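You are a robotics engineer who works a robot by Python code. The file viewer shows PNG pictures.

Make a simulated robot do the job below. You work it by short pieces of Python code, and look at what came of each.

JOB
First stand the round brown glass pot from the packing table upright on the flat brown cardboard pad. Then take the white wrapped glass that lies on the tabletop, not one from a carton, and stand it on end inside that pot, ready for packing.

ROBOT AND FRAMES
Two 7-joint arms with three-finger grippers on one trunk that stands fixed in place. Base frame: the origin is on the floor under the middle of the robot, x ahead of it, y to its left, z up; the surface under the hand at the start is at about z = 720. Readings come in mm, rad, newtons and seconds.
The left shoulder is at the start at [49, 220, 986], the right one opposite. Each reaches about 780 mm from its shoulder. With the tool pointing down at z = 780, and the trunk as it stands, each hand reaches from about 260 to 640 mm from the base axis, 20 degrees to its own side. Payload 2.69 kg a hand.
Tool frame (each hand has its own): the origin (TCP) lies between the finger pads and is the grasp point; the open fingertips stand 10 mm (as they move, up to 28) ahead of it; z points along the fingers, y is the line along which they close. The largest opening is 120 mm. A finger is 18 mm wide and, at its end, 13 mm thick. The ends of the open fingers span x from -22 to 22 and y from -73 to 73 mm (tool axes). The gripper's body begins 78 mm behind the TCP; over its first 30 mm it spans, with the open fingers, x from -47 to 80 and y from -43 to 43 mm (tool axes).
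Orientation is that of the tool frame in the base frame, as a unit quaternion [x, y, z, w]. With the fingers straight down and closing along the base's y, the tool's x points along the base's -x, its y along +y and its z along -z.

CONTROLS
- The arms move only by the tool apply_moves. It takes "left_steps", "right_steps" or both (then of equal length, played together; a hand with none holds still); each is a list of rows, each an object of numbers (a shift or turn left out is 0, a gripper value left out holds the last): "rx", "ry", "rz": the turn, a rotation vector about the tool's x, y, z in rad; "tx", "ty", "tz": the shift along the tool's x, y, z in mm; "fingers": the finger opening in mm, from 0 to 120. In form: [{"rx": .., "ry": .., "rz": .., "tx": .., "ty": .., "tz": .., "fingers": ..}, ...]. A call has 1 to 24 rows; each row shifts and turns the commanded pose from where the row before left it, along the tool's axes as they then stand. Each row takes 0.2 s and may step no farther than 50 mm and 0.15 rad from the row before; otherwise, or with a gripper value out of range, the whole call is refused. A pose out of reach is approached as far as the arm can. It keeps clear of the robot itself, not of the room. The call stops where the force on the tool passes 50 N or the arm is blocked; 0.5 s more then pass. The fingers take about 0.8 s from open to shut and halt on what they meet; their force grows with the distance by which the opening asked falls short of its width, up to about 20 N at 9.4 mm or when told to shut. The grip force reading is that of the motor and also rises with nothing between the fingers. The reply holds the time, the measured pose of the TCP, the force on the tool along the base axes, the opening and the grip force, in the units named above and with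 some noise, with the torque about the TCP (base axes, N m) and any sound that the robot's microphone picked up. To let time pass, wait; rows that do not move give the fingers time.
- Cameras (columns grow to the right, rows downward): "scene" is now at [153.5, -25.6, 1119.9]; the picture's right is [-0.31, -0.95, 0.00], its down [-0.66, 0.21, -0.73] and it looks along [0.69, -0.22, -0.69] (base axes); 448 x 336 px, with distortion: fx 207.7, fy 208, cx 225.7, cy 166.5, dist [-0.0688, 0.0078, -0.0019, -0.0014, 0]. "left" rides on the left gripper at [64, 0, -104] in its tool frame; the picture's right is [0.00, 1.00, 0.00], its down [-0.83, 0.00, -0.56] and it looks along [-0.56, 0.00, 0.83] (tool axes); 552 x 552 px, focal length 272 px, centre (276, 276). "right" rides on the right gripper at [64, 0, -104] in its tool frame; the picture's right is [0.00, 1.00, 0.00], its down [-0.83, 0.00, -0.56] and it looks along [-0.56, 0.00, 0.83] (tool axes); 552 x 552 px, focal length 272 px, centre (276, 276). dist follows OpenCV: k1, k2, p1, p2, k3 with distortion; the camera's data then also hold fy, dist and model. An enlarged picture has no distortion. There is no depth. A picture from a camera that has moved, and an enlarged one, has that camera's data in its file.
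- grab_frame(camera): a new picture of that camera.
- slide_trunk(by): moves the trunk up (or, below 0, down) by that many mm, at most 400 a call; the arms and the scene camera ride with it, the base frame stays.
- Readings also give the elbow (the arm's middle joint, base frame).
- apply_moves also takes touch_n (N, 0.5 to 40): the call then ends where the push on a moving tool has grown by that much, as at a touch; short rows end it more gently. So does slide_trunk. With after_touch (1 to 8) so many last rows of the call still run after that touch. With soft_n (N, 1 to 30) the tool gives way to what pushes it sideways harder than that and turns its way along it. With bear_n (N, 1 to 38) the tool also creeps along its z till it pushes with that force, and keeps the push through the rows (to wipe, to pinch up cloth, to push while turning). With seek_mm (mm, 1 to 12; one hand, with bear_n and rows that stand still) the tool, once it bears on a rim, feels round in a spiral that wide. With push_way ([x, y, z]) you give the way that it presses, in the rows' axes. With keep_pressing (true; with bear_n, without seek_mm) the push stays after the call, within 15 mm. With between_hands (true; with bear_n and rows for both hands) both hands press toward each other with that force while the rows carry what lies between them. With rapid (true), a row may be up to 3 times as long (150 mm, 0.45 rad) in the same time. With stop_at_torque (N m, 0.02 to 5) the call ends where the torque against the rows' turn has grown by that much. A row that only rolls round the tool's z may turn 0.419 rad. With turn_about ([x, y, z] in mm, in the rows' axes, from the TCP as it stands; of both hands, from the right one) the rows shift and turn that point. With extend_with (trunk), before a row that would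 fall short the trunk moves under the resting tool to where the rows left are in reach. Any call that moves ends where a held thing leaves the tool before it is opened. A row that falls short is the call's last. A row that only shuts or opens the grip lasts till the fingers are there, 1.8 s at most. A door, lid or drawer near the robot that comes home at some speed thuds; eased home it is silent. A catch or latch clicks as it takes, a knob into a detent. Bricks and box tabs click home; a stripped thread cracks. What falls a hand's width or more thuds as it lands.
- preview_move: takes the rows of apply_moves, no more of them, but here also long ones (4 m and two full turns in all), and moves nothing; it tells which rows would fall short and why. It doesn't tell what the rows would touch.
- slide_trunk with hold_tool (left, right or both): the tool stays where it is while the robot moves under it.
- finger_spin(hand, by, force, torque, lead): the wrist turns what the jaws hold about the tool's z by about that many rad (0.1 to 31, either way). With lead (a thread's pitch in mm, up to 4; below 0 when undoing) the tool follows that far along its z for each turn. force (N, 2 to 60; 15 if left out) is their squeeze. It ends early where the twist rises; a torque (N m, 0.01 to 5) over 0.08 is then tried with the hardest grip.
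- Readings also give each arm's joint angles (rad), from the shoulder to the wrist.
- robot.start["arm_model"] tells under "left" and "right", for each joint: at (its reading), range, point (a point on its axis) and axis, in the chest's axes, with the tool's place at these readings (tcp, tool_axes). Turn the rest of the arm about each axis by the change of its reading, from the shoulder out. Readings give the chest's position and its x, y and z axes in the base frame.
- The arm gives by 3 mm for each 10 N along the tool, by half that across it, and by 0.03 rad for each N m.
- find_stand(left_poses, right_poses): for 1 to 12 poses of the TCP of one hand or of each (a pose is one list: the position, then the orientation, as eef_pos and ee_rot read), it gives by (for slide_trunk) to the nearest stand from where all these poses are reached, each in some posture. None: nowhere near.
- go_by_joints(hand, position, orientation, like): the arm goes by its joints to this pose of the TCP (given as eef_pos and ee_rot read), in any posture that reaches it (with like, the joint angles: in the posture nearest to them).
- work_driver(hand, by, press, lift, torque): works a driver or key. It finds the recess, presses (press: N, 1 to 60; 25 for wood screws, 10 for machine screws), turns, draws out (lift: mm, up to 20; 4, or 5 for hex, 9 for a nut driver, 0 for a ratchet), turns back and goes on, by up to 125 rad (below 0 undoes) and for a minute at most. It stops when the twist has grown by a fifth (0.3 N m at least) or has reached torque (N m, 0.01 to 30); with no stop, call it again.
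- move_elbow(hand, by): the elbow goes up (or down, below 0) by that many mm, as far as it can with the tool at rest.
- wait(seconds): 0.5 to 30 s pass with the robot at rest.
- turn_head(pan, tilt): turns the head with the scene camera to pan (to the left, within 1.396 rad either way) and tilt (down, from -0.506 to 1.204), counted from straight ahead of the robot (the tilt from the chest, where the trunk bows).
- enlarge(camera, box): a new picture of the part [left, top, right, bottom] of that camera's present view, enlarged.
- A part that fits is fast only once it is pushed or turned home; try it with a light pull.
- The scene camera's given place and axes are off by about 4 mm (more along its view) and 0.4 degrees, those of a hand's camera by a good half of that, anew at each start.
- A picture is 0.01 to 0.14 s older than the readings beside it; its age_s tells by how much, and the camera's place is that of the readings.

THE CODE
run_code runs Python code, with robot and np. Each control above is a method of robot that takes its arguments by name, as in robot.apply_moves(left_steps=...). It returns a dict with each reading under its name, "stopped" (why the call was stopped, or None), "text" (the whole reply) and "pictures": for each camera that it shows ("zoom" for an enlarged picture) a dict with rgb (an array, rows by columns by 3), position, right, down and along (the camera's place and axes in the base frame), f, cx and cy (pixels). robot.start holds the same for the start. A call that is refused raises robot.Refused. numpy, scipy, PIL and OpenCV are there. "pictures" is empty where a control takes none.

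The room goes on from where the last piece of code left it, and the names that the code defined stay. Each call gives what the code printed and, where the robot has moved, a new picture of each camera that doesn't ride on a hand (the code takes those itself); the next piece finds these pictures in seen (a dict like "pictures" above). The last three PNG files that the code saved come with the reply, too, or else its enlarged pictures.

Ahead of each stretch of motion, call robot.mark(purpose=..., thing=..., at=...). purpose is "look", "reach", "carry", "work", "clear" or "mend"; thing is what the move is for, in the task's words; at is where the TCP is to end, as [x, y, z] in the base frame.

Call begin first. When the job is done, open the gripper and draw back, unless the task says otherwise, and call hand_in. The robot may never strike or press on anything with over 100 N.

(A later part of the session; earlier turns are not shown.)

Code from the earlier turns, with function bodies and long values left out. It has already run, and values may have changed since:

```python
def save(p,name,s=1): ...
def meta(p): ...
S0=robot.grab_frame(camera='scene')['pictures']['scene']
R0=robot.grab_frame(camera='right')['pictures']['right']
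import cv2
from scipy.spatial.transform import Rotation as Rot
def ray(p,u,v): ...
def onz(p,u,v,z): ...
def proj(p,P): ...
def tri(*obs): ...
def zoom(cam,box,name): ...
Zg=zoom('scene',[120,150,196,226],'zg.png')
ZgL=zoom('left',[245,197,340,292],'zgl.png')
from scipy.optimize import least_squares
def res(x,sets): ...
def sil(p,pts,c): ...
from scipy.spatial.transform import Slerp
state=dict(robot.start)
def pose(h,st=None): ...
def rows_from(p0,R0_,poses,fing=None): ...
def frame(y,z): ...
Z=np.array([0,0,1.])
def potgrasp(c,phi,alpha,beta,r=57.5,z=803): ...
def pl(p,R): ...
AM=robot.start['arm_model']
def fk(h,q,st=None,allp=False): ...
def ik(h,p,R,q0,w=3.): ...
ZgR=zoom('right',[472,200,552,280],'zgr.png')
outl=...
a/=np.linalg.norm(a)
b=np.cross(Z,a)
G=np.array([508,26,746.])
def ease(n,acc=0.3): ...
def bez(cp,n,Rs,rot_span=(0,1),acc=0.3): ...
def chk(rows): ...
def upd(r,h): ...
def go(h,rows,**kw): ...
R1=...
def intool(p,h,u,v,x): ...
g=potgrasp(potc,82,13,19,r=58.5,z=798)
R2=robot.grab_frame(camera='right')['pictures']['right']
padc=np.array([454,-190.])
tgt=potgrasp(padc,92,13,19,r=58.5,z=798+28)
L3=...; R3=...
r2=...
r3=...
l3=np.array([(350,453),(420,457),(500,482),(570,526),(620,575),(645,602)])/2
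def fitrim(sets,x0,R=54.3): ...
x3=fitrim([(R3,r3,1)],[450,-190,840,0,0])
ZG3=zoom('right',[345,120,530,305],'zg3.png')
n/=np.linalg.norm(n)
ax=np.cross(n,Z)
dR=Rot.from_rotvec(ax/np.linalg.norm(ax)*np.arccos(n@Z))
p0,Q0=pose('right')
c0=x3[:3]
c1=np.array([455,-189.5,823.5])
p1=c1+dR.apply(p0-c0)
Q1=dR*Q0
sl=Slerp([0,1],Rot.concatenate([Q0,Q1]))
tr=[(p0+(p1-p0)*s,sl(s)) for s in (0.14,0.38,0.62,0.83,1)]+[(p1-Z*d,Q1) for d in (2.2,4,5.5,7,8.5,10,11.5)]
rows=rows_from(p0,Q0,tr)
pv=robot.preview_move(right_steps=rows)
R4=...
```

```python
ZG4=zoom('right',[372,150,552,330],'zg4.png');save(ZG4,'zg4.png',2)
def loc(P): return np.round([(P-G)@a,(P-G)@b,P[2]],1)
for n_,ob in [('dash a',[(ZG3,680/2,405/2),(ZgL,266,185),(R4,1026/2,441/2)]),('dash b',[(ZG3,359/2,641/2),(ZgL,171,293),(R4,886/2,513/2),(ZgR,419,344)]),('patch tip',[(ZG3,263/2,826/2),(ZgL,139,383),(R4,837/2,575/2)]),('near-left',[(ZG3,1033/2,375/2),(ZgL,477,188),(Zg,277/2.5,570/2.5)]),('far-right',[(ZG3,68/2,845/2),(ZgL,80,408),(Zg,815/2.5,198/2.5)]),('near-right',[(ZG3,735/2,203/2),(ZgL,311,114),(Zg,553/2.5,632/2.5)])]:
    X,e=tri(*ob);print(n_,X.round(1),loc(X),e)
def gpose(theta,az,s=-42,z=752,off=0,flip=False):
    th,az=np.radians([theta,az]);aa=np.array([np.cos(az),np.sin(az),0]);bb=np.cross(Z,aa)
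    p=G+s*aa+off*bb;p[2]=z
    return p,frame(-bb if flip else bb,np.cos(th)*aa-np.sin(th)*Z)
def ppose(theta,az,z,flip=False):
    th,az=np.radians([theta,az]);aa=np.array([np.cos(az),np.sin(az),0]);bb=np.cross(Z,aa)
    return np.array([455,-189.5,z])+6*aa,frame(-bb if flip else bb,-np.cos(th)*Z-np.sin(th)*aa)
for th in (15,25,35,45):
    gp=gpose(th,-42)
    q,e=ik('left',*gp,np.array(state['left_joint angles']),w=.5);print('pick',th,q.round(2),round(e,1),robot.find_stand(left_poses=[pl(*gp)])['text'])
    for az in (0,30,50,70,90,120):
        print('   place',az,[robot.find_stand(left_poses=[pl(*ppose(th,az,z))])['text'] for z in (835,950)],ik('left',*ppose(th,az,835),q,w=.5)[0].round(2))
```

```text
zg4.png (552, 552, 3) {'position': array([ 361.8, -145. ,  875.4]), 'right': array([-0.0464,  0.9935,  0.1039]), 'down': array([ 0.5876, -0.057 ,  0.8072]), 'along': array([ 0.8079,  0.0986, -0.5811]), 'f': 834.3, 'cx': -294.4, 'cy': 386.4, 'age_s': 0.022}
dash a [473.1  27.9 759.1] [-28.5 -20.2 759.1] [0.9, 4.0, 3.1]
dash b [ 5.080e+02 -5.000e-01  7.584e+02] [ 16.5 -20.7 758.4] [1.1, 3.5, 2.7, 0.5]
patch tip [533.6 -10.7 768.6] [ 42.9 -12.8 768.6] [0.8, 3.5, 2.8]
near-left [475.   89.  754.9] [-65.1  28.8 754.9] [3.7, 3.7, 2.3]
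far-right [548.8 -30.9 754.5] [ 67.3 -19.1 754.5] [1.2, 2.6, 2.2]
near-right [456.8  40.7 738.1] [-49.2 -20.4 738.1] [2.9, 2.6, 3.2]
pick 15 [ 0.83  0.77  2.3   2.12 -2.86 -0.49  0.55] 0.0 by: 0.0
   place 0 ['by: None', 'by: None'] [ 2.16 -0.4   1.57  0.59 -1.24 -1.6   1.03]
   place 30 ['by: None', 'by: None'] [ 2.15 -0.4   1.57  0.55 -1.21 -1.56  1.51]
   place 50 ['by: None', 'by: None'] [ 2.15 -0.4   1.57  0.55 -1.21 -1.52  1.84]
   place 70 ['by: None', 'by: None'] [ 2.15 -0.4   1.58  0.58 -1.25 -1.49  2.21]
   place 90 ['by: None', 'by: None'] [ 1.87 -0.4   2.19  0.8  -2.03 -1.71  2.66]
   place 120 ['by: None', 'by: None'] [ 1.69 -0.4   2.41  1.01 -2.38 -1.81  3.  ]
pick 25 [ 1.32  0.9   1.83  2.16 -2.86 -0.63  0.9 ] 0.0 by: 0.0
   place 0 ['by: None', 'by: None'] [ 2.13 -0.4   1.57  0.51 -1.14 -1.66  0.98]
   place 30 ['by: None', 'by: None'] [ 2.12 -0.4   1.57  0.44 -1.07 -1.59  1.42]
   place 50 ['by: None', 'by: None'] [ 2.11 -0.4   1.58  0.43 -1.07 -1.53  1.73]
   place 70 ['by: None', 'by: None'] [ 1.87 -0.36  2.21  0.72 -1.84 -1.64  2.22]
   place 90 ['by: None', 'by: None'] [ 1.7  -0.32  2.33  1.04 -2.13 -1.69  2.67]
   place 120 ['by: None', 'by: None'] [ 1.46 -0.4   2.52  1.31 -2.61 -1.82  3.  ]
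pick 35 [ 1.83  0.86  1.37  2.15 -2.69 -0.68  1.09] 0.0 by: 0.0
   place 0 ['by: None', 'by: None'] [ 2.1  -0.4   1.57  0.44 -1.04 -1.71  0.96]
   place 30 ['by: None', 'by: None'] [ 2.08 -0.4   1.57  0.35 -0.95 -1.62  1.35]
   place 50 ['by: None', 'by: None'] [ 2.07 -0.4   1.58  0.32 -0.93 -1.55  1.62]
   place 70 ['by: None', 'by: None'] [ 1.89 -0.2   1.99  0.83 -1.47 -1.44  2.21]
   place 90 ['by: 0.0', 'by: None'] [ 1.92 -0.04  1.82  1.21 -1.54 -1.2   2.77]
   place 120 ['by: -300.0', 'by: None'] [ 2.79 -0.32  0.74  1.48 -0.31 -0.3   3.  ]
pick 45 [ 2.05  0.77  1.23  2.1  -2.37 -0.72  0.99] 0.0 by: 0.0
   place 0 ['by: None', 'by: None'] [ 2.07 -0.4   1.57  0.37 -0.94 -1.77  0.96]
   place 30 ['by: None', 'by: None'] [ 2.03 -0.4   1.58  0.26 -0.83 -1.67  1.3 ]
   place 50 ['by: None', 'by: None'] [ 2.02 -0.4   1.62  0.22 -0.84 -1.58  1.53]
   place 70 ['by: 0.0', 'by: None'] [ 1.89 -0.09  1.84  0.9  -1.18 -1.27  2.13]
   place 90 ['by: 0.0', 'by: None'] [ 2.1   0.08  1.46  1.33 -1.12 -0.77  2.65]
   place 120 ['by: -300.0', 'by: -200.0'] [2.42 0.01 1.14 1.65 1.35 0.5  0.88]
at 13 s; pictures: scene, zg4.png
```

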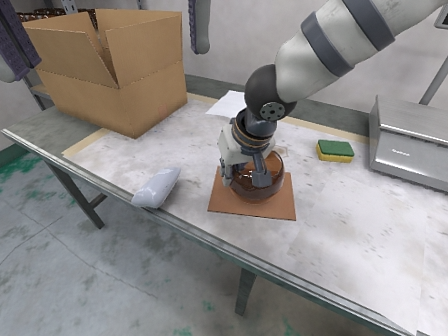

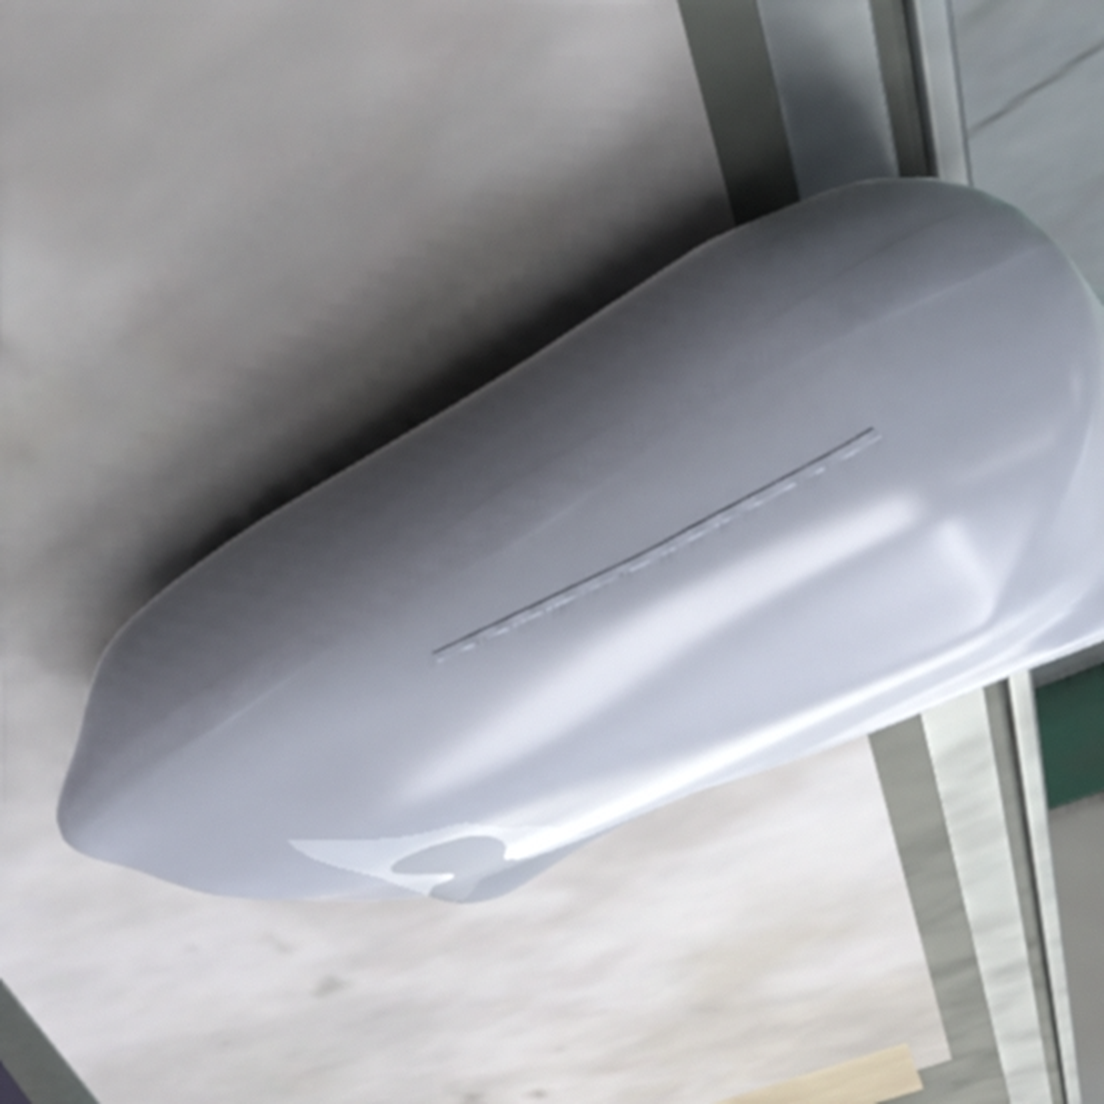

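```python
q0=np.array(state['right_joint angles'])
for flip in (False,True):
  for th in (15,25,35,45,55):
    gp=gpose(th,-42,flip=flip);pre=(gp[0]-gp[1].apply([0,0,60]),gp[1])
    q,e=ik('right',*gp,q0,w=.5);print('pick',flip,th,q.round(2),round(e,1),fk('right',q,allp=True)[2][3].round(),robot.find_stand(right_poses=[pl(*gp)])['text'],robot.find_stand(right_poses=[pl(*pre)])['text'])
    print('    place',[(az,robot.find_stand(right_poses=[pl(*ppose(th,az,z,flip)) for z in (835,950)])['text']) for az in (-42,-70,-90,-120,20,70,110)])
outS=np.array([(275,565),(290,520),(340,440),(420,372),(520,285),(560,243),(605,210),(660,192),(725,182),(780,188),(817,198),(816,235),(795,290),(740,390),(680,485),(610,590),(555,634),(500,624),(450,614),(375,619),(320,606),(283,586)])/2.5
outL=np.array(outl)
out3=np.array([(66,835),(78,770),(85,705),(110,657),(200,566),(320,470),(420,380),(530,280),(600,237),(660,208),(710,199),(765,212),(810,247),(848,287),(910,299),(990,335),(1025,358),(1036,385),(1024,435),(985,492),(900,562),(800,627),(650,713),(530,783),(480,825),(440,858),(400,864),(300,878),(210,884),(130,870),(80,860)])/2
out4=np.array([(58,820),(78,745),(98,660),(130,620),(240,533),(400,438),(560,337),(700,245),(800,200),(880,179),(940,180),(1010,205),(1065,255),(1104,315),(1400,320),(1400,560),(1104,640),(950,702),(780,765),(600,838),(510,893),(470,904),(400,898),(280,902),(200,890),(120,865),(70,848)])/2
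from matplotlib.path import Path
```

```text
pick False 15 [ 1.83 -0.4   1.14  1.17 -2.53 -2.01  2.26] 27.6 [300. -83. 927.] by: None by: None
    place [(-42, 'by: 0.0'), (-70, 'by: 0.0'), (-90, 'by: 0.0'), (-120, 'by: 0.0'), (20, 'by: 0.0'), (70, 'by: 0.0'), (110, 'by: 0.0')]
pick False 25 [ 1.83 -0.4   1.25  1.14 -2.48 -2.01  2.22] 10.3 [300. -82. 930.] by: None by: None
    place [(-42, 'by: 0.0'), (-70, 'by: 0.0'), (-90, 'by: 0.0'), (-120, 'by: 0.0'), (20, 'by: 0.0'), (70, 'by: 0.0'), (110, 'by: 0.0')]
pick False 35 [ 1.92 -0.4   1.26  1.13 -2.25 -1.92  2.24] 0.0 [304. -82. 953.] by: 0.0 by: None
    place [(-42, 'by: 0.0'), (-70, 'by: 0.0'), (-90, 'by: 0.0'), (-120, 'by: 0.0'), (20, 'by: None'), (70, 'by: 0.0'), (110, 'by: 0.0')]
pick False 45 [ 2.18 -0.4   1.07  1.18 -1.8  -1.63  2.31] 0.0 [ 305.  -84. 1014.] by: None by: None
    place [(-42, 'by: None'), (-70, 'by: 0.0'), (-90, 'by: 0.0'), (-120, 'by: 0.0'), (20, 'by: None'), (70, 'by: 0.0'), (110, 'by: None')]
pick False 55 [ 2.36 -0.4   0.92  1.21 -1.45 -1.36  2.25] 0.0 [ 298.  -86. 1057.] by: None by: None
    place [(-42, 'by: None'), (-70, 'by: 0.0'), (-90, 'by: 0.0'), (-120, 'by: 0.0'), (20, 'by: None'), (70, 'by: None'), (110, 'by: None')]
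pick True 15 [ 1.83 -0.4   1.14  1.17 -2.53 -2.01 -0.88] 27.6 [300. -83. 927.] by: None by: None
    place [(-42, 'by: 0.0'), (-70, 'by: 0.0'), (-90, 'by: 0.0'), (-120, 'by: 0.0'), (20, 'by: 0.0'), (70, 'by: 0.0'), (110, 'by: 0.0')]
pick True 25 [ 1.83 -0.4   1.25  1.14 -2.48 -2.01 -0.92] 10.3 [300. -82. 930.] by: None by: None
    place [(-42, 'by: 0.0'), (-70, 'by: 0.0'), (-90, 'by: 0.0'), (-120, 'by: 0.0'), (20, 'by: 0.0'), (70, 'by: 0.0'), (110, 'by: 0.0')]
pick True 35 [ 1.92 -0.4   1.26  1.12 -2.26 -1.92 -0.9 ] 0.0 [304. -82. 953.] by: 0.0 by: None
    place [(-42, 'by: 0.0'), (-70, 'by: 0.0'), (-90, 'by: 0.0'), (-120, 'by: 0.0'), (20, 'by: None'), (70, 'by: 0.0'), (110, 'by: 0.0')]
pick True 45 [ 2.18 -0.4   1.07  1.18 -1.8  -1.63 -0.83] 0.0 [ 305.  -84. 1014.] by: 0.0 by: None
    place [(-42, 'by: None'), (-70, 'by: 0.0'), (-90, 'by: 0.0'), (-120, 'by: 0.0'), (20, 'by: None'), (70, 'by: 0.0'), (110, 'by: None')]
pick True 55 [ 2.36 -0.4   0.92  1.21 -1.45 -1.37 -0.9 ] 0.0 [ 298.  -86. 1057.] by: 0.0 by: 0.0
    place [(-42, 'by: None'), (-70, 'by: 0.0'), (-90, 'by: 0.0'), (-120, 'by: 0.0'), (20, 'by: None'), (70, 'by: None'), (110, 'by: None')]
Traceback (most recent call last):
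  File "code16", line 11, in <module>
    from matplotlib.path import Path
ModuleNotFoundError: No module named 'matplotlib'
at 13 s; pictures: scene
```

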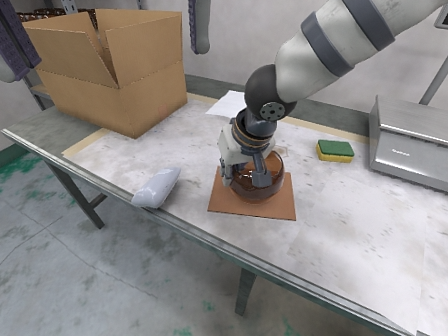

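```python
rng=np.random.default_rng(0)
def ikall(h,p,R,n=10):
    lo,hi=np.array(AM[h]['range']).T;mid=(lo+hi)/2;half=(hi-lo)/2;sols=[]
    def f(q):
        P,Q=fk(h,q);return np.r_[P-p,200*(Q*R.inv()).as_rotvec(),3*((q-mid)/half)**5]
    for i in range(n):
        s=np.array([2.2,0.2,1.3,1.5,0,0,0])+rng.uniform(-1,1,7)*[.6,.4,.8,.4,2.5,1.5,2.8]
        r=least_squares(f,s,bounds=(lo,hi),max_nfev=40)
        if np.linalg.norm(r.fun[:6])<1.5 and not any(np.abs(r.x-x).max()<.4 for x in sols): sols.append(r.x)
    return sols
import time;t=time.time()
for th in (35,45):
    for az in (85,100,115,135):
        for z in (835,940):
            print(th,az,z,[(s.round(2).tolist(),fk('left',s,allp=True)[2][3].round().tolist()) for s in ikall('left',*ppose(th,az,z),n=5)])
print(time.time()-t)
```

```text
35 85 835 [([2.04, -0.04, 1.63, 1.14, 1.88, 1.1, -0.54], [338.0, 180.0, 997.0]), ([2.65, -0.37, 0.53, 1.14, -2.7, 0.79, -1.37], [277.0, 102.0, 1124.0]), ([2.33, -0.09, 1.16, 1.14, -0.67, -0.84, 2.39], [325.0, 167.0, 1065.0])]
35 85 940 [([2.24, -0.09, 1.72, 0.99, 2.01, 1.27, -0.55], [327.0, 165.0, 1055.0])]
35 100 835 [([2.58, -0.17, 0.88, 1.33, -0.36, -0.53, 2.55], [297.0, 149.0, 1122.0]), ([2.09, 0.01, 1.57, 1.33, 1.69, 0.98, -0.09], [339.0, 195.0, 1007.0])]
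35 100 940 [([2.27, -0.03, 1.69, 1.21, 1.86, 1.16, -0.13], [328.0, 184.0, 1063.0]), ([2.67, -0.11, 1.07, 1.21, -0.46, -0.81, 2.67], [282.0, 164.0, 1151.0])]
35 115 835 [([2.19, 0.0, 1.46, 1.46, -1.6, -0.9, -2.75], [336.0, 193.0, 1034.0]), ([2.78, -0.31, 0.71, 1.46, -0.09, -0.33, 2.7], [259.0, 113.0, 1158.0]), ([2.21, 0.0, 1.43, 1.46, 1.57, 0.88, 0.39], [335.0, 192.0, 1039.0])]
35 115 940 [([2.3, -0.02, 1.67, 1.34, 1.68, 1.13, 0.28], [326.0, 186.0, 1072.0]), ([2.89, -0.21, 0.86, 1.34, -0.25, -0.62, 2.86], [241.0, 139.0, 1189.0])]
35 135 835 [([2.43, -0.12, 1.23, 1.52, 1.5, 0.82, 0.98], [314.0, 159.0, 1092.0]), ([2.22, -0.07, 1.45, 1.52, -1.84, -1.04, -2.2], [331.0, 172.0, 1041.0])]
35 135 940 [([2.35, -0.08, 1.65, 1.4, 1.48, 1.22, 0.78], [319.0, 169.0, 1083.0]), ([2.37, -0.08, 1.63, 1.4, -1.64, -1.2, -2.36], [317.0, 169.0, 1088.0])]
45 85 835 [([1.96, 0.06, 1.67, 1.24, 1.9, 0.96, -0.59], [341.0, 209.0, 973.0]), ([2.6, -0.26, 0.57, 1.24, -2.53, 0.7, -1.61], [292.0, 130.0, 1120.0]), ([2.38, -0.04, 1.0, 1.24, -0.25, -0.63, 2.06], [324.0, 183.0, 1076.0])]
45 85 940 [([2.15, 0.02, 1.77, 1.15, 2.01, 1.12, -0.55], [337.0, 198.0, 1031.0]), ([2.79, -0.25, 0.6, 1.15, -2.59, 0.9, -1.4], [263.0, 134.0, 1163.0]), ([2.44, 0.01, 1.28, 1.15, -0.52, -0.89, 2.34], [316.0, 195.0, 1099.0])]
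45 100 835 [([2.55, -0.08, 0.86, 1.47, -0.14, -0.31, 2.28], [305.0, 175.0, 1118.0]), ([2.13, 0.11, 1.43, 1.47, 1.77, 0.67, -0.08], [339.0, 224.0, 1017.0])]
45 100 940 [([2.23, 0.1, 1.66, 1.39, 1.84, 0.93, -0.1], [333.0, 220.0, 1051.0]), ([2.64, 0.01, 1.08, 1.39, -0.46, -0.58, 2.62], [291.0, 198.0, 1147.0])]
45 115 835 [([2.09, 0.11, 1.49, 1.62, 1.28, 0.78, 0.53], [340.0, 223.0, 1008.0]), ([2.45, 0.0, 1.08, 1.62, 1.55, 0.39, 0.64], [317.0, 196.0, 1098.0])]
45 115 940 [([2.26, 0.09, 1.65, 1.54, 1.53, 0.94, 0.41], [331.0, 219.0, 1059.0]), ([2.93, -0.15, 0.82, 1.54, -0.05, -0.32, 2.67], [236.0, 156.0, 1200.0])]
45 135 835 [([2.08, 0.01, 1.52, 1.69, 0.96, 1.06, 1.09], [339.0, 195.0, 1004.0]), ([2.23, -0.01, 1.37, 1.69, -2.11, -0.93, -1.95], [334.0, 190.0, 1043.0])]
45 135 940 [([2.29, 0.01, 1.65, 1.61, 1.24, 1.13, 0.96], [327.0, 194.0, 1069.0]), ([2.43, 0.01, 1.51, 1.61, -1.79, -0.99, -2.14], [315.0, 194.0, 1103.0])]
2.9936881065368652
at 13 s; pictures: none, as the robot has not moved
```

```python
p0,Q0=pose('right');zt=Q0.apply([0,0,1])
pe=np.array([405,-385,915.]);Qe=Rot.from_euler('z',20,degrees=True)*Q0
pa=p0-0.6*Z
tr=[(pa,Q0),(pa,Q0)]+bez([pa,pa+[-12,-8,105],pe+[20,150,15],pe],14,[Q0,Qe],rot_span=(0.15,1))
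rows=rows_from(p0,Q0,tr,[None,36]+[None]*14)
chk(rows);rows[1]=dict(fingers=36)
print([t[0].round().tolist() for t in tr[:9]])
pv=robot.preview_move(right_steps=rows);print(pv['text'])
if 'every row is in reach' in pv['text']:
    robot.mark(purpose='clear',thing='round brown glass pot',at=[float(v) for v in pe])
    print('ready')
```

```text
rows 16 max step 29.1 max turn 0.038
[[455.0, -132.0, 800.0], [455.0, -132.0, 800.0], [454.0, -133.0, 806.0], [452.0, -135.0, 821.0], [449.0, -142.0, 843.0], [444.0, -156.0, 867.0], [439.0, -176.0, 887.0], [434.0, -201.0, 901.0], [429.0, -228.0, 910.0]]
every row is in reach
ready
at 13 s; pictures: scene
```

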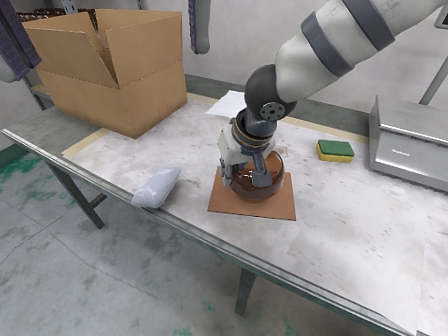

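```python
robot.mark(purpose='clear',thing='round brown glass pot',at=[float(v) for v in pe])
go('right',rows)
R5=robot.grab_frame(camera='right')['pictures']['right'];save(R5,'r5.png',2)
Z5=zoom('scene',[200,135,305,230],'z5.png');save(Z5,'z5.png',2.5)
L5=zoom('left',[85,130,245,290],'l5.png');save(L5,'l5.png',2)
```

```text
stopped: None
clock: 17.5
right_eef_pos: [404.8, -385.6, 917.5]
right_ee_rot: [-0.181, 0.966, 0.085, 0.165]
right_contact_force: [-0.6, 0.6, 0.1]
right_ft_torque: [-0.02, 0.0, 0.0]
right_width: 35.6
right_gripper_force: 0.0
right_joint angles: [2.635, 1.452, 1.356, 1.826, -1.295, -1.587, 0.049]
right_elbow: [102.2, -503.2, 1016.5]
right joints allow a turn about the tool's z of: [2.967, -2.967]
trunk travel left (down, up): [-355.0, 83.0]
chest position: [31.1, -1.1, 994.9]
chest axes: [[0.9069, 0.0, -0.4213], [0.0, 1.0, 0.0], [0.4213, 0.0, 0.9069]]
head pan, tilt: [-0.312, 0.759]
z5.png (333, 448, 3) {'position': array([ 153.4,  -25.6, 1119.9]), 'right': array([-0.3071, -0.9517,  0.    ]), 'down': array([-0.6553,  0.2115, -0.7252]), 'along': array([ 0.6901, -0.2227, -0.6886]), 'f': 716.3, 'cx': 129.1, 'cy': 109.4, 'age_s': 0.043}
l5.png (552, 552, 3) {'position': array([ 279.7,    5.3, 1185.5]), 'right': array([ 0.0038,  1.    , -0.001 ]), 'down': array([ 0.8314, -0.0025,  0.5558]), 'along': array([ 0.5558, -0.003 , -0.8314]), 'f': 938.6, 'cx': 659.0, 'cy': 503.7, 'age_s': 0.021}
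at 18 s; pictures: scene, r5.png, z5.png, l5.png
```

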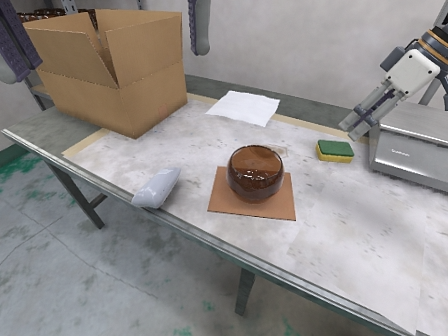

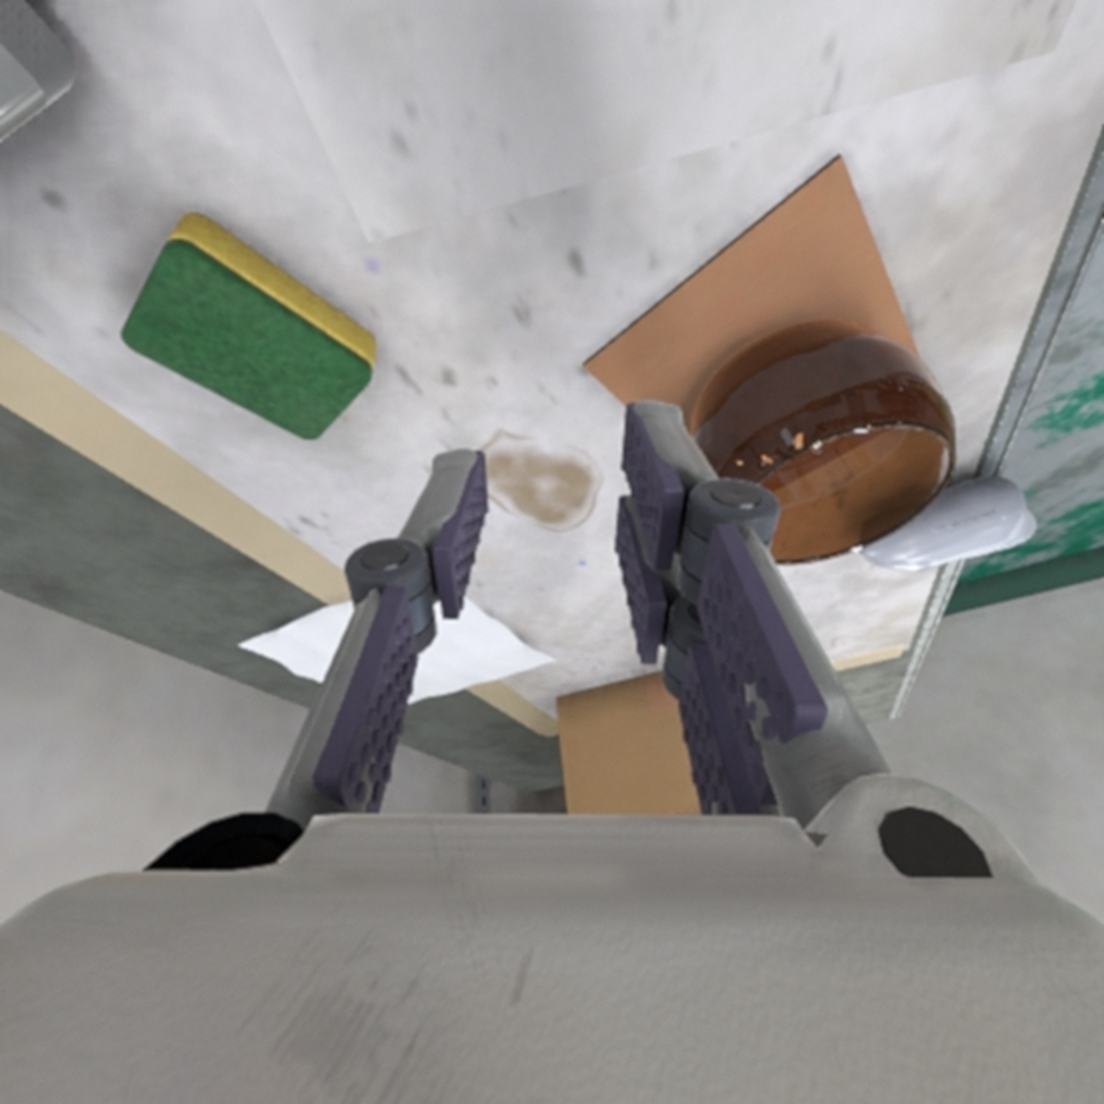

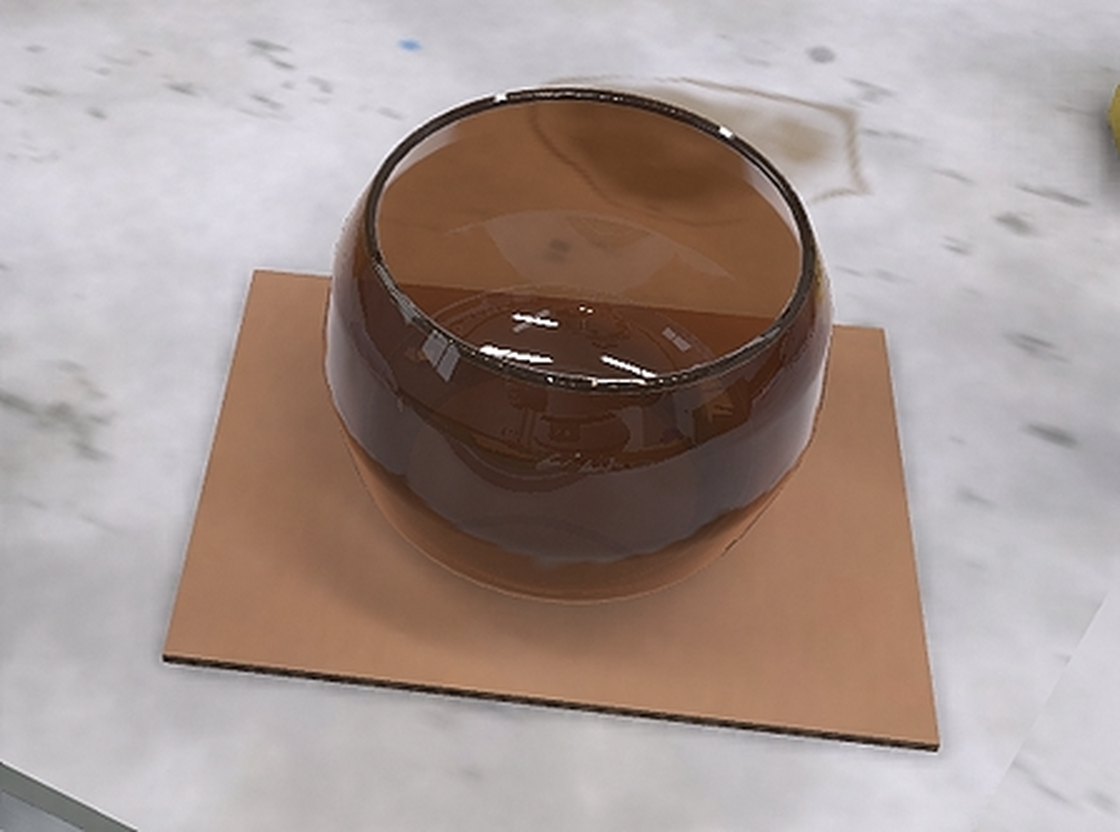

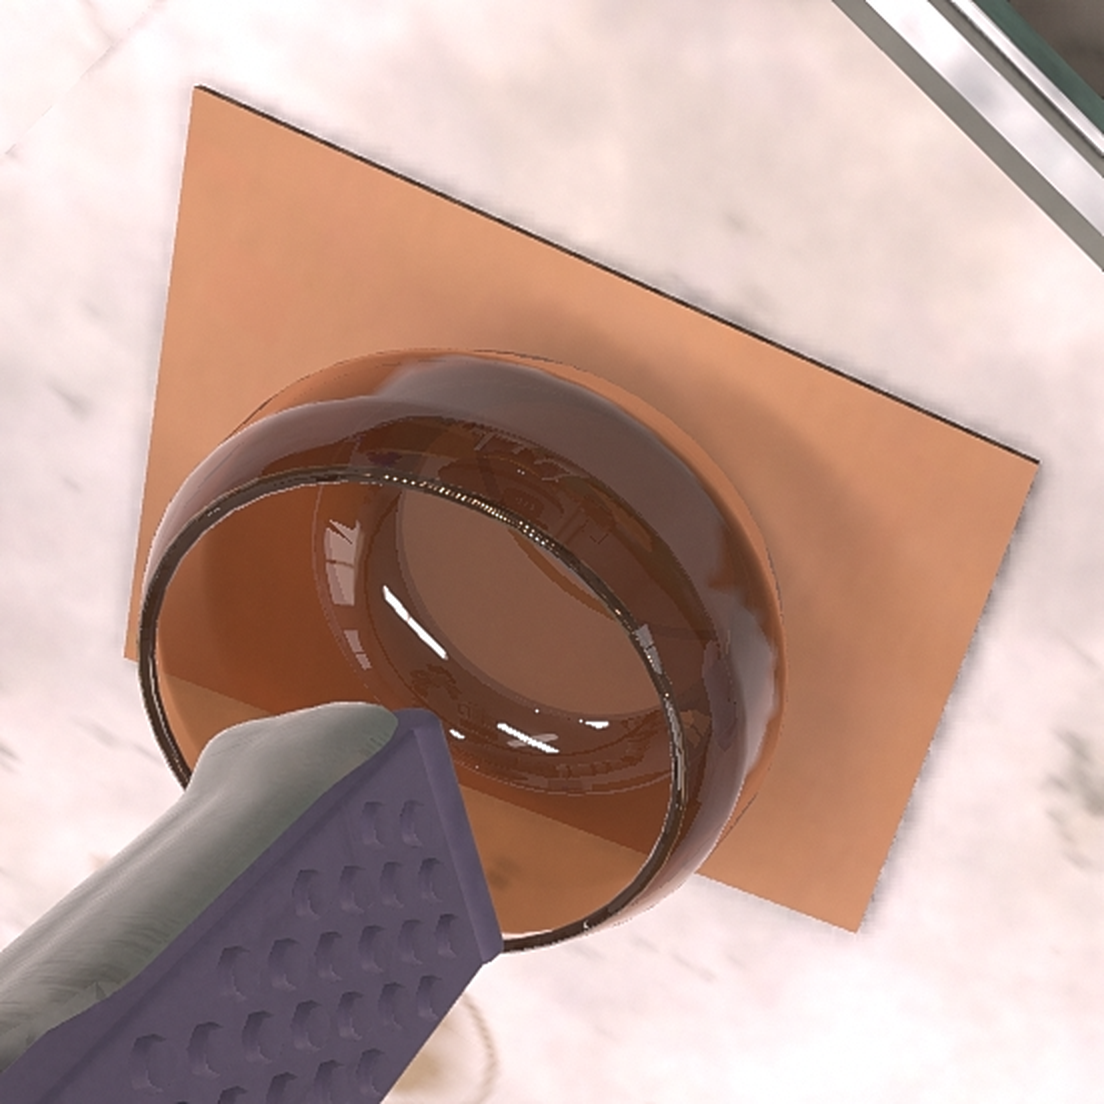

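```python
l5=np.array([(147,640),(165,565),(210,513),(280,480),(360,474),(450,492),(540,540),(610,600),(660,680),(679,770),(668,845),(630,898),(580,930),(520,943),(180,775),(155,712)])/2
s5=np.array([(370,225),(385,170),(430,127),(500,99),(580,93),(660,106),(726,132),(780,178),(808,240),(798,302),(750,352),(680,381),(600,385),(520,372),(440,335),(390,285)])/2.5
r5=np.array([(770,468),(817,443),(862,430),(910,426),(942,440),(950,465),(935,497),(900,527),(857,549),(800,561)])/2
for s in [(L5,l5),(Z5,s5),(R5,r5)]:
    q=least_squares(lambda x:res([x[0],x[1],818.5,x[2]],[s]),[455,-190,50]);print(q.x.round(1),np.std(q.fun).round(2))
fl=np.array([(400,510),(410,580),(460,660),(540,705),(620,715)])/2
for z in (725,730,735):
    q=least_squares(lambda x:res([x[0],x[1],z,x[2]],[(L5,fl)]),[455,-190,40]);print('floor',z,q.x.round(1))
# visual hull
S_,B_,H_=np.meshgrid(np.arange(-80,81,1.),np.arange(-45,56,1.),np.arange(718,790,1.),indexing='ij')
PP=G[None]*[1,1,0]+S_.reshape(-1,1)*a+B_.reshape(-1,1)*b+H_.reshape(-1,1)*Z
def pin(p,P):
    P=P-np.array(p['position']);w=P@p['along'];return np.stack([p['cx']+p['f']*(P@p['right'])/w,p['cy']+p['f']*(P@p['down'])/w],1)
def inside(p,poly,P,shift=(0,0,0)):
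    m=np.zeros((1600,1600),np.uint8);cv2.fillPoly(m,[np.round(np.array(poly)*2).astype(np.int32)],1)
    q=np.clip(np.round(pin(p,P+np.array(shift))*2).astype(int),0,1599);return m[q[:,1],q[:,0]]>0
def offs(p,obs):
    o=[]
    for X,u,v in obs:
        c,d=ray(p,u,v);o.append(c+d*((X-c)@d)-X)
    return np.mean(o,0)
F=[np.array(v) for v in([473.1,27.9,759.1],[508,-.5,758.4],[533.6,-10.7,768.6])]
views=[(Zg,outS,offs(Zg,[(F[0],590/2.5,492/2.5),(F[1],708/2.5,343/2.5),(F[2],730/2.5,222/2.5)])),
(ZgL,outL,offs(ZgL,[(F[0],266,185),(F[1],171,293),(F[2],139,383)])),
(ZG3,out3,offs(ZG3,[(F[0],340,202.5),(F[1],179.5,320.5),(F[2],131.5,413)])),
(ZG4,out4,offs(ZG4,[(F[0],437,215),(F[1],217,327),(F[2],144,420)]))]
print([v[2].round(1) for v in views])
def hull():
    M=np.ones(len(PP),bool)
    for p,o,s in views: M&=inside(p,o,PP,s)
    return M.reshape(S_.shape)
def showhull(M):
    tiles=[]
    for s in (-60,-54,-48,-42,-36,-28,-15,0,20,40,52,62):
        im=cv2.resize((M[s+80].T[::-1]*200).astype(np.uint8),None,fx=3,fy=3,interpolation=cv2.INTER_NEAREST)
        for k in range(5,101,10): im[:,k*3]=90 if k!=45 else 255
        for k in range(720,790,10): im[(789-k)*3]=90 if k!=750 else 255
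        cv2.putText(im,str(s),(4,18),0,.6,255,2);tiles.append(im)
    cv2.imwrite('hull.png',np.vstack([np.hstack(tiles[i:i+4]) for i in (0,4,8)]))
M=hull();showhull(M)
for th in (25,35,45):
    print(th,[(az,[robot.find_stand(left_poses=[pl(*ppose(th,az,z))])['text'][4:] for z in (835,890,940)]) for az in (70,85,100,115,135)])
```

```text
[ 452.8 -188.4   55.3] 0.34
[ 451.4 -191.9   54.8] 0.27
[ 457.9 -188.3   54.9] 1.12
floor 725 [ 452.4 -188.2   40.8]
floor 730 [ 450.6 -186.1   40.4]
floor 735 [ 448.7 -184.    39.9]
[array([-1.1, -2.9, -1.3]), array([-2.9,  1.6, -1.5]), array([ 0.7, -0.1,  0.6]), array([ 2. , -1.1,  1.1])]
25 [(70, ['None', 'None', 'None']), (85, ['0.0', '0.0', 'None']), (100, ['0.0', '0.0', '0.0']), (115, ['0.0', '0.0', '0.0']), (135, ['0.0', '0.0', '0.0'])]
35 [(70, ['None', 'None', 'None']), (85, ['0.0', '0.0', '0.0']), (100, ['0.0', '0.0', '0.0']), (115, ['0.0', '0.0', '0.0']), (135, ['0.0', '0.0', '0.0'])]
45 [(70, ['-100.0', '0.0', 'None']), (85, ['0.0', '0.0', '0.0']), (100, ['0.0', '0.0', '0.0']), (115, ['0.0', '0.0', '0.0']), (135, ['0.0', '0.0', '0.0'])]
at 18 s; pictures: scene, hull.png
```

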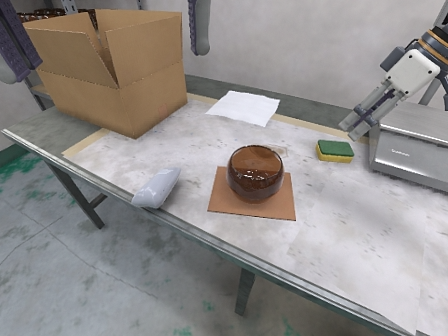

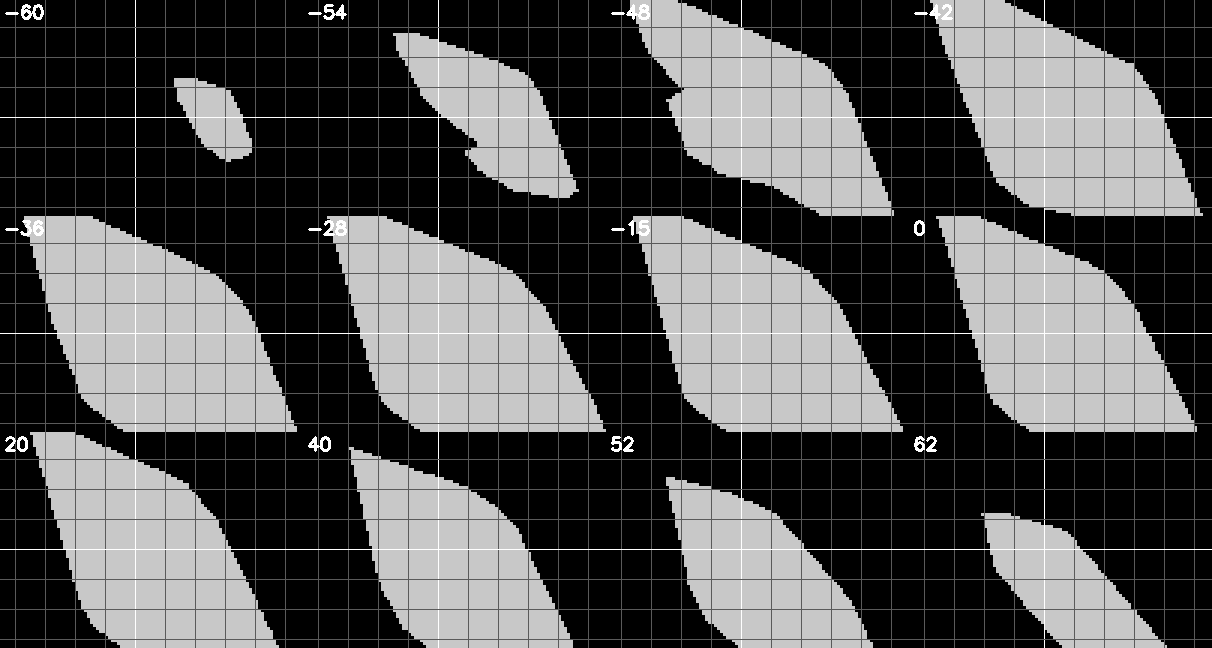

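```python
print('carton corner',onz(S0,337/2.5,347/2.5,720).round(),onz(S0,140/2.5,272/2.5,720).round(),onz(S0,468/2.5,255/2.5,720).round())
p0,Q0=pose('left')
for th in (28,35,42):
  gp=gpose(th,-41,off=5);pre=(gp[0]-gp[1].apply([0,0,70]),gp[1])
  for az in (88,98,110):
    up=ppose(th,az,945);dn=ppose(th,az,835)
    seq=bez([p0,p0+[30,50,-100],pre[0]-gp[1].apply([0,0,50]),pre[0]],4,[Q0,pre[1]],acc=.01)+[gp]+bez([gp[0],gp[0]+[0,0,130],up[0]+[10,120,10],up[0]],12,[gp[1],up[1]],rot_span=(0.08,.95),acc=.01)+[ppose(th,az,890),dn,(dn[0]-dn[1].apply([0,0,90])+[0,0,20],dn[1])]
    print(th,az,robot.preview_move(left_steps=rows_from(p0,Q0,seq))['text'][:700])
```

```text
carton corner [772.  90. 720.] [1109.  418.  720.] [ 977. -122.  720.]
28 88 left hand would fall short: row 3, 4 (row 3: joint 4 at its end (1 is at the shoulder); short by 14.0 mm and 0.052 rad; another posture of the arm reaches the last pose; with extend_with the robot looks for a place from which the rows are in reach)
28 98 left hand would fall short: row 3, 4 (row 3: joint 4 at its end (1 is at the shoulder); short by 14.0 mm and 0.052 rad; another posture of the arm reaches the last pose; with extend_with the robot looks for a place from which the rows are in reach)
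28 110 left hand would fall short: row 3, 4, 17, 18, 20 (row 3: joint 4 at its end (1 is at the shoulder); short by 14.0 mm and 0.052 rad; another posture of the arm reaches the last pose; with extend_with the robot looks for a place from which the rows are in reach)
35 88 every row is in reach
35 98 every row is in reach
35 110 every row is in reach
42 88 every row is in reach
42 98 every row is in reach
42 110 every row is in reach
at 18 s; pictures: scene
```

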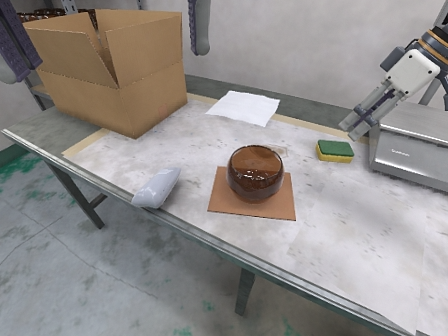

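```python
gp=gpose(35,-41,off=5);zt=gp[1].apply([0,0,1]);pre=(gp[0]-62*zt,gp[1])
p0,Q0=pose('left')
tr=bez([p0,p0+[35,45,-110],pre[0]-35*zt+[0,0,30],pre[0]],15,[Q0,pre[1]])
rows=rows_from(p0,Q0,tr,np.linspace(120,90,16)[1:]);chk(rows)
pv=robot.preview_move(left_steps=rows+rows_from(*pre,[gp]));print(pv['text'])
if 'every row is in reach' in pv['text']:
    robot.mark(purpose='reach',thing='white wrapped glass',at=[float(v) for v in gp[0]])
    go('left',rows)
    L6=robot.grab_frame(camera='left')['pictures']['left'];save(L6,'l6.png',2);print(meta(L6))
    ZL6=zoom('left',[206,140,346,280],'zl6.png');save(ZL6,'zl6.png',2)
```

```text
rows 15 max step 27.8 max turn 0.1
every row is in reach
stopped: None
clock: 21.3
left_eef_pos: [441.4, 90.9, 785.9]
left_ee_rot: [0.311, 0.831, -0.16, 0.432]
left_contact_force: [-0.5, -0.2, 0.0]
left_ft_torque: [-0.01, -0.01, 0.0]
left_width: 89.2
left_gripper_force: 0.0
left_joint angles: [2.049, 1.03, 1.213, 2.363, -2.677, -0.689, 1.161]
left_elbow: [220.1, 456.6, 981.8]
left joints allow a turn about the tool's z of: [4.363, -2.618]
trunk travel left (down, up): [-355.0, 83.0]
chest position: [30.6, -0.7, 993.8]
chest axes: [[0.9059, 0.0, -0.4235], [0.0, 1.0, 0.0], [0.4235, 0.0, 0.9059]]
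head pan, tilt: [-0.312, 0.759]
{'position': array([350.3, 170.6, 794.9]), 'right': array([0.6562, 0.7545, 0.0084]), 'down': array([ 0.0097, -0.0196,  0.9997]), 'along': array([ 0.7545, -0.6561, -0.0202]), 'f': 272.1, 'cx': 276.0, 'cy': 276.0, 'age_s': 0.043}
zl6.png (552, 552, 3) {'position': array([350.3, 170.6, 794.9]), 'right': array([0.6562, 0.7545, 0.0084]), 'down': array([ 0.0097, -0.0196,  0.9997]), 'along': array([ 0.7545, -0.6561, -0.0202]), 'f': 1072.7, 'cx': 276.0, 'cy': 536.2, 'age_s': 0.043}
at 21 s; pictures: scene, l6.png, zl6.png
```

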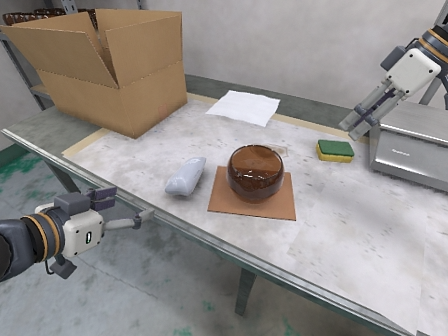

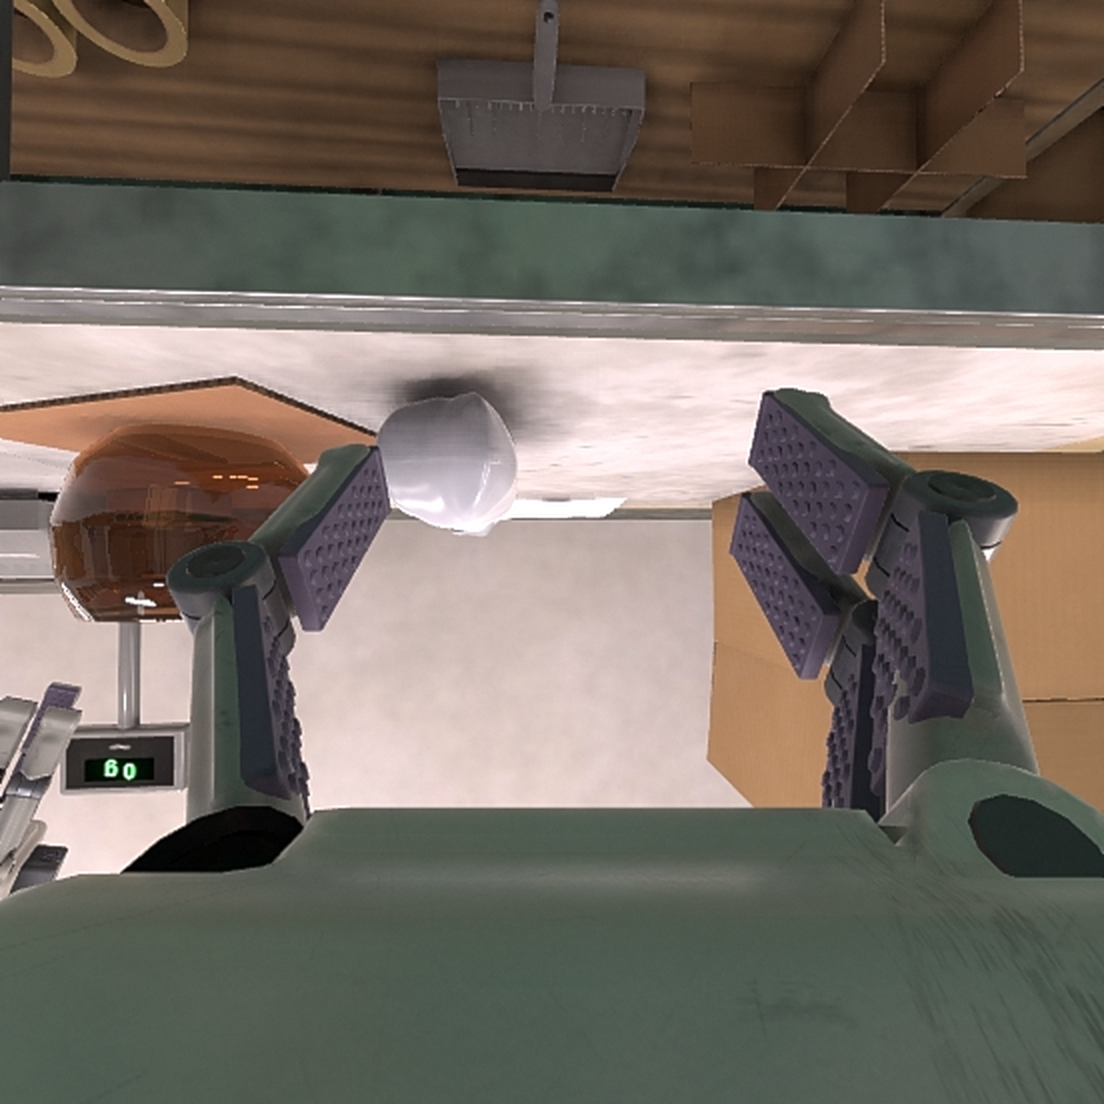

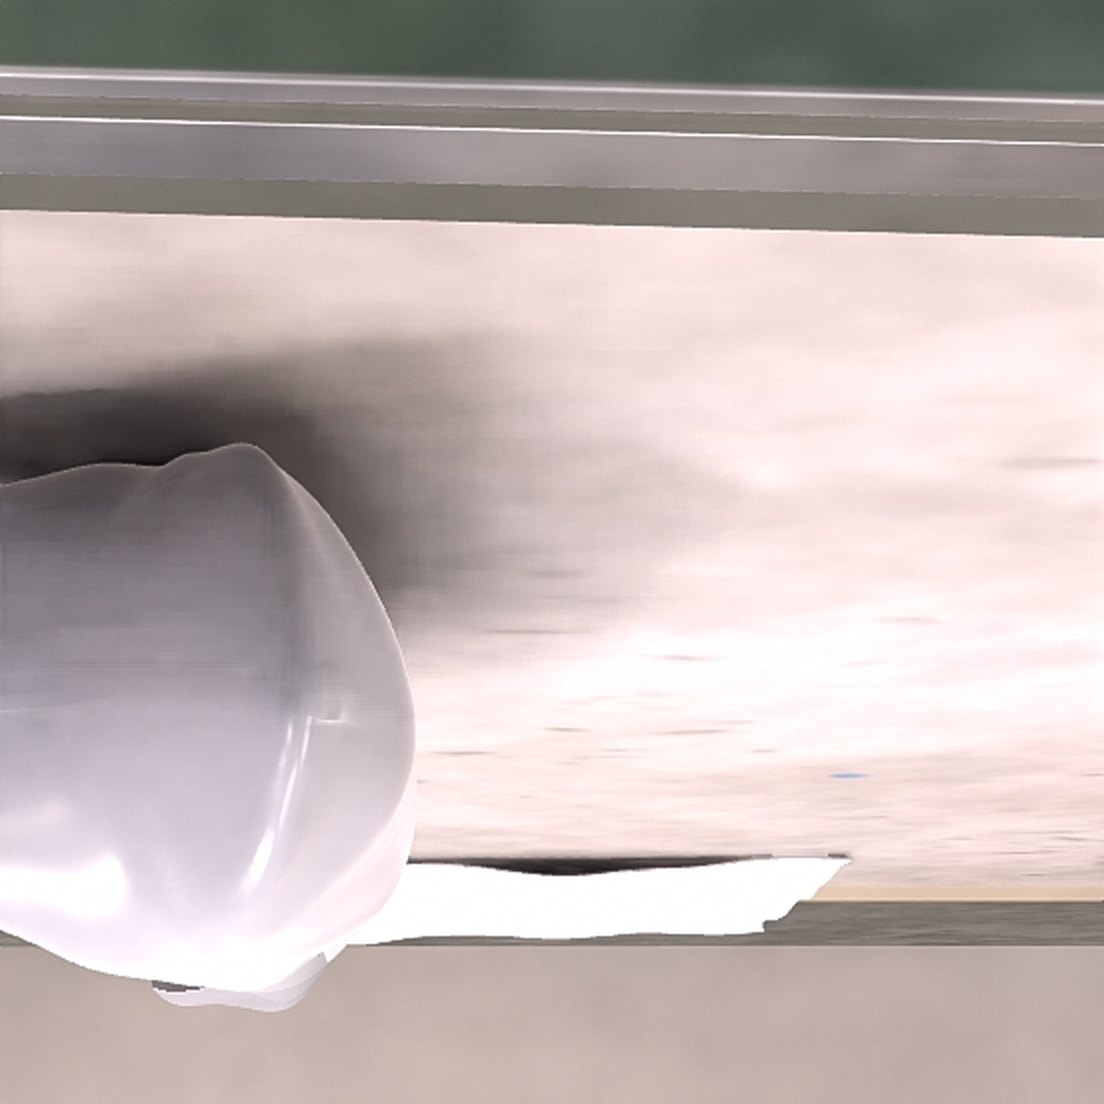

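```python
ZS7=zoom('scene',[150,145,226,210],'zs7.png');save(ZS7,'zs7.png',2.5)
ZL7=zoom('left',[170,175,280,285],'zl7.png');save(ZL7,'zl7.png',2)
ZR7=zoom('right',[400,200,530,330],'zr7.png');save(ZR7,'zr7.png',2)
```

```text
zs7.png (333, 448, 3) {'position': array([ 153.9,  -25.6, 1118.7]), 'right': array([-0.3071, -0.9517,  0.    ]), 'down': array([-0.6553,  0.2115, -0.7252]), 'along': array([ 0.6901, -0.2227, -0.6886]), 'f': 1052.5, 'cx': 417.2, 'cy': 109.4, 'age_s': 0.031}
zl7.png (552, 552, 3) {'position': array([350.3, 170.6, 794.9]), 'right': array([0.6562, 0.7545, 0.0084]), 'down': array([ 0.0097, -0.0196,  0.9997]), 'along': array([ 0.7545, -0.6561, -0.0202]), 'f': 1365.2, 'cx': 531.9, 'cy': 506.8, 'age_s': 0.043}
zr7.png (552, 552, 3) {'position': array([ 319.3, -428.4,  990.7]), 'right': array([-0.3815,  0.9189,  0.1008]), 'down': array([0.5695, 0.1477, 0.8086]), 'along': array([ 0.7281,  0.3659, -0.5796]), 'f': 1155.2, 'cx': -526.5, 'cy': 322.7, 'age_s': 0.023}
at 21 s; pictures: zs7.png, zl7.png, zr7.png
```

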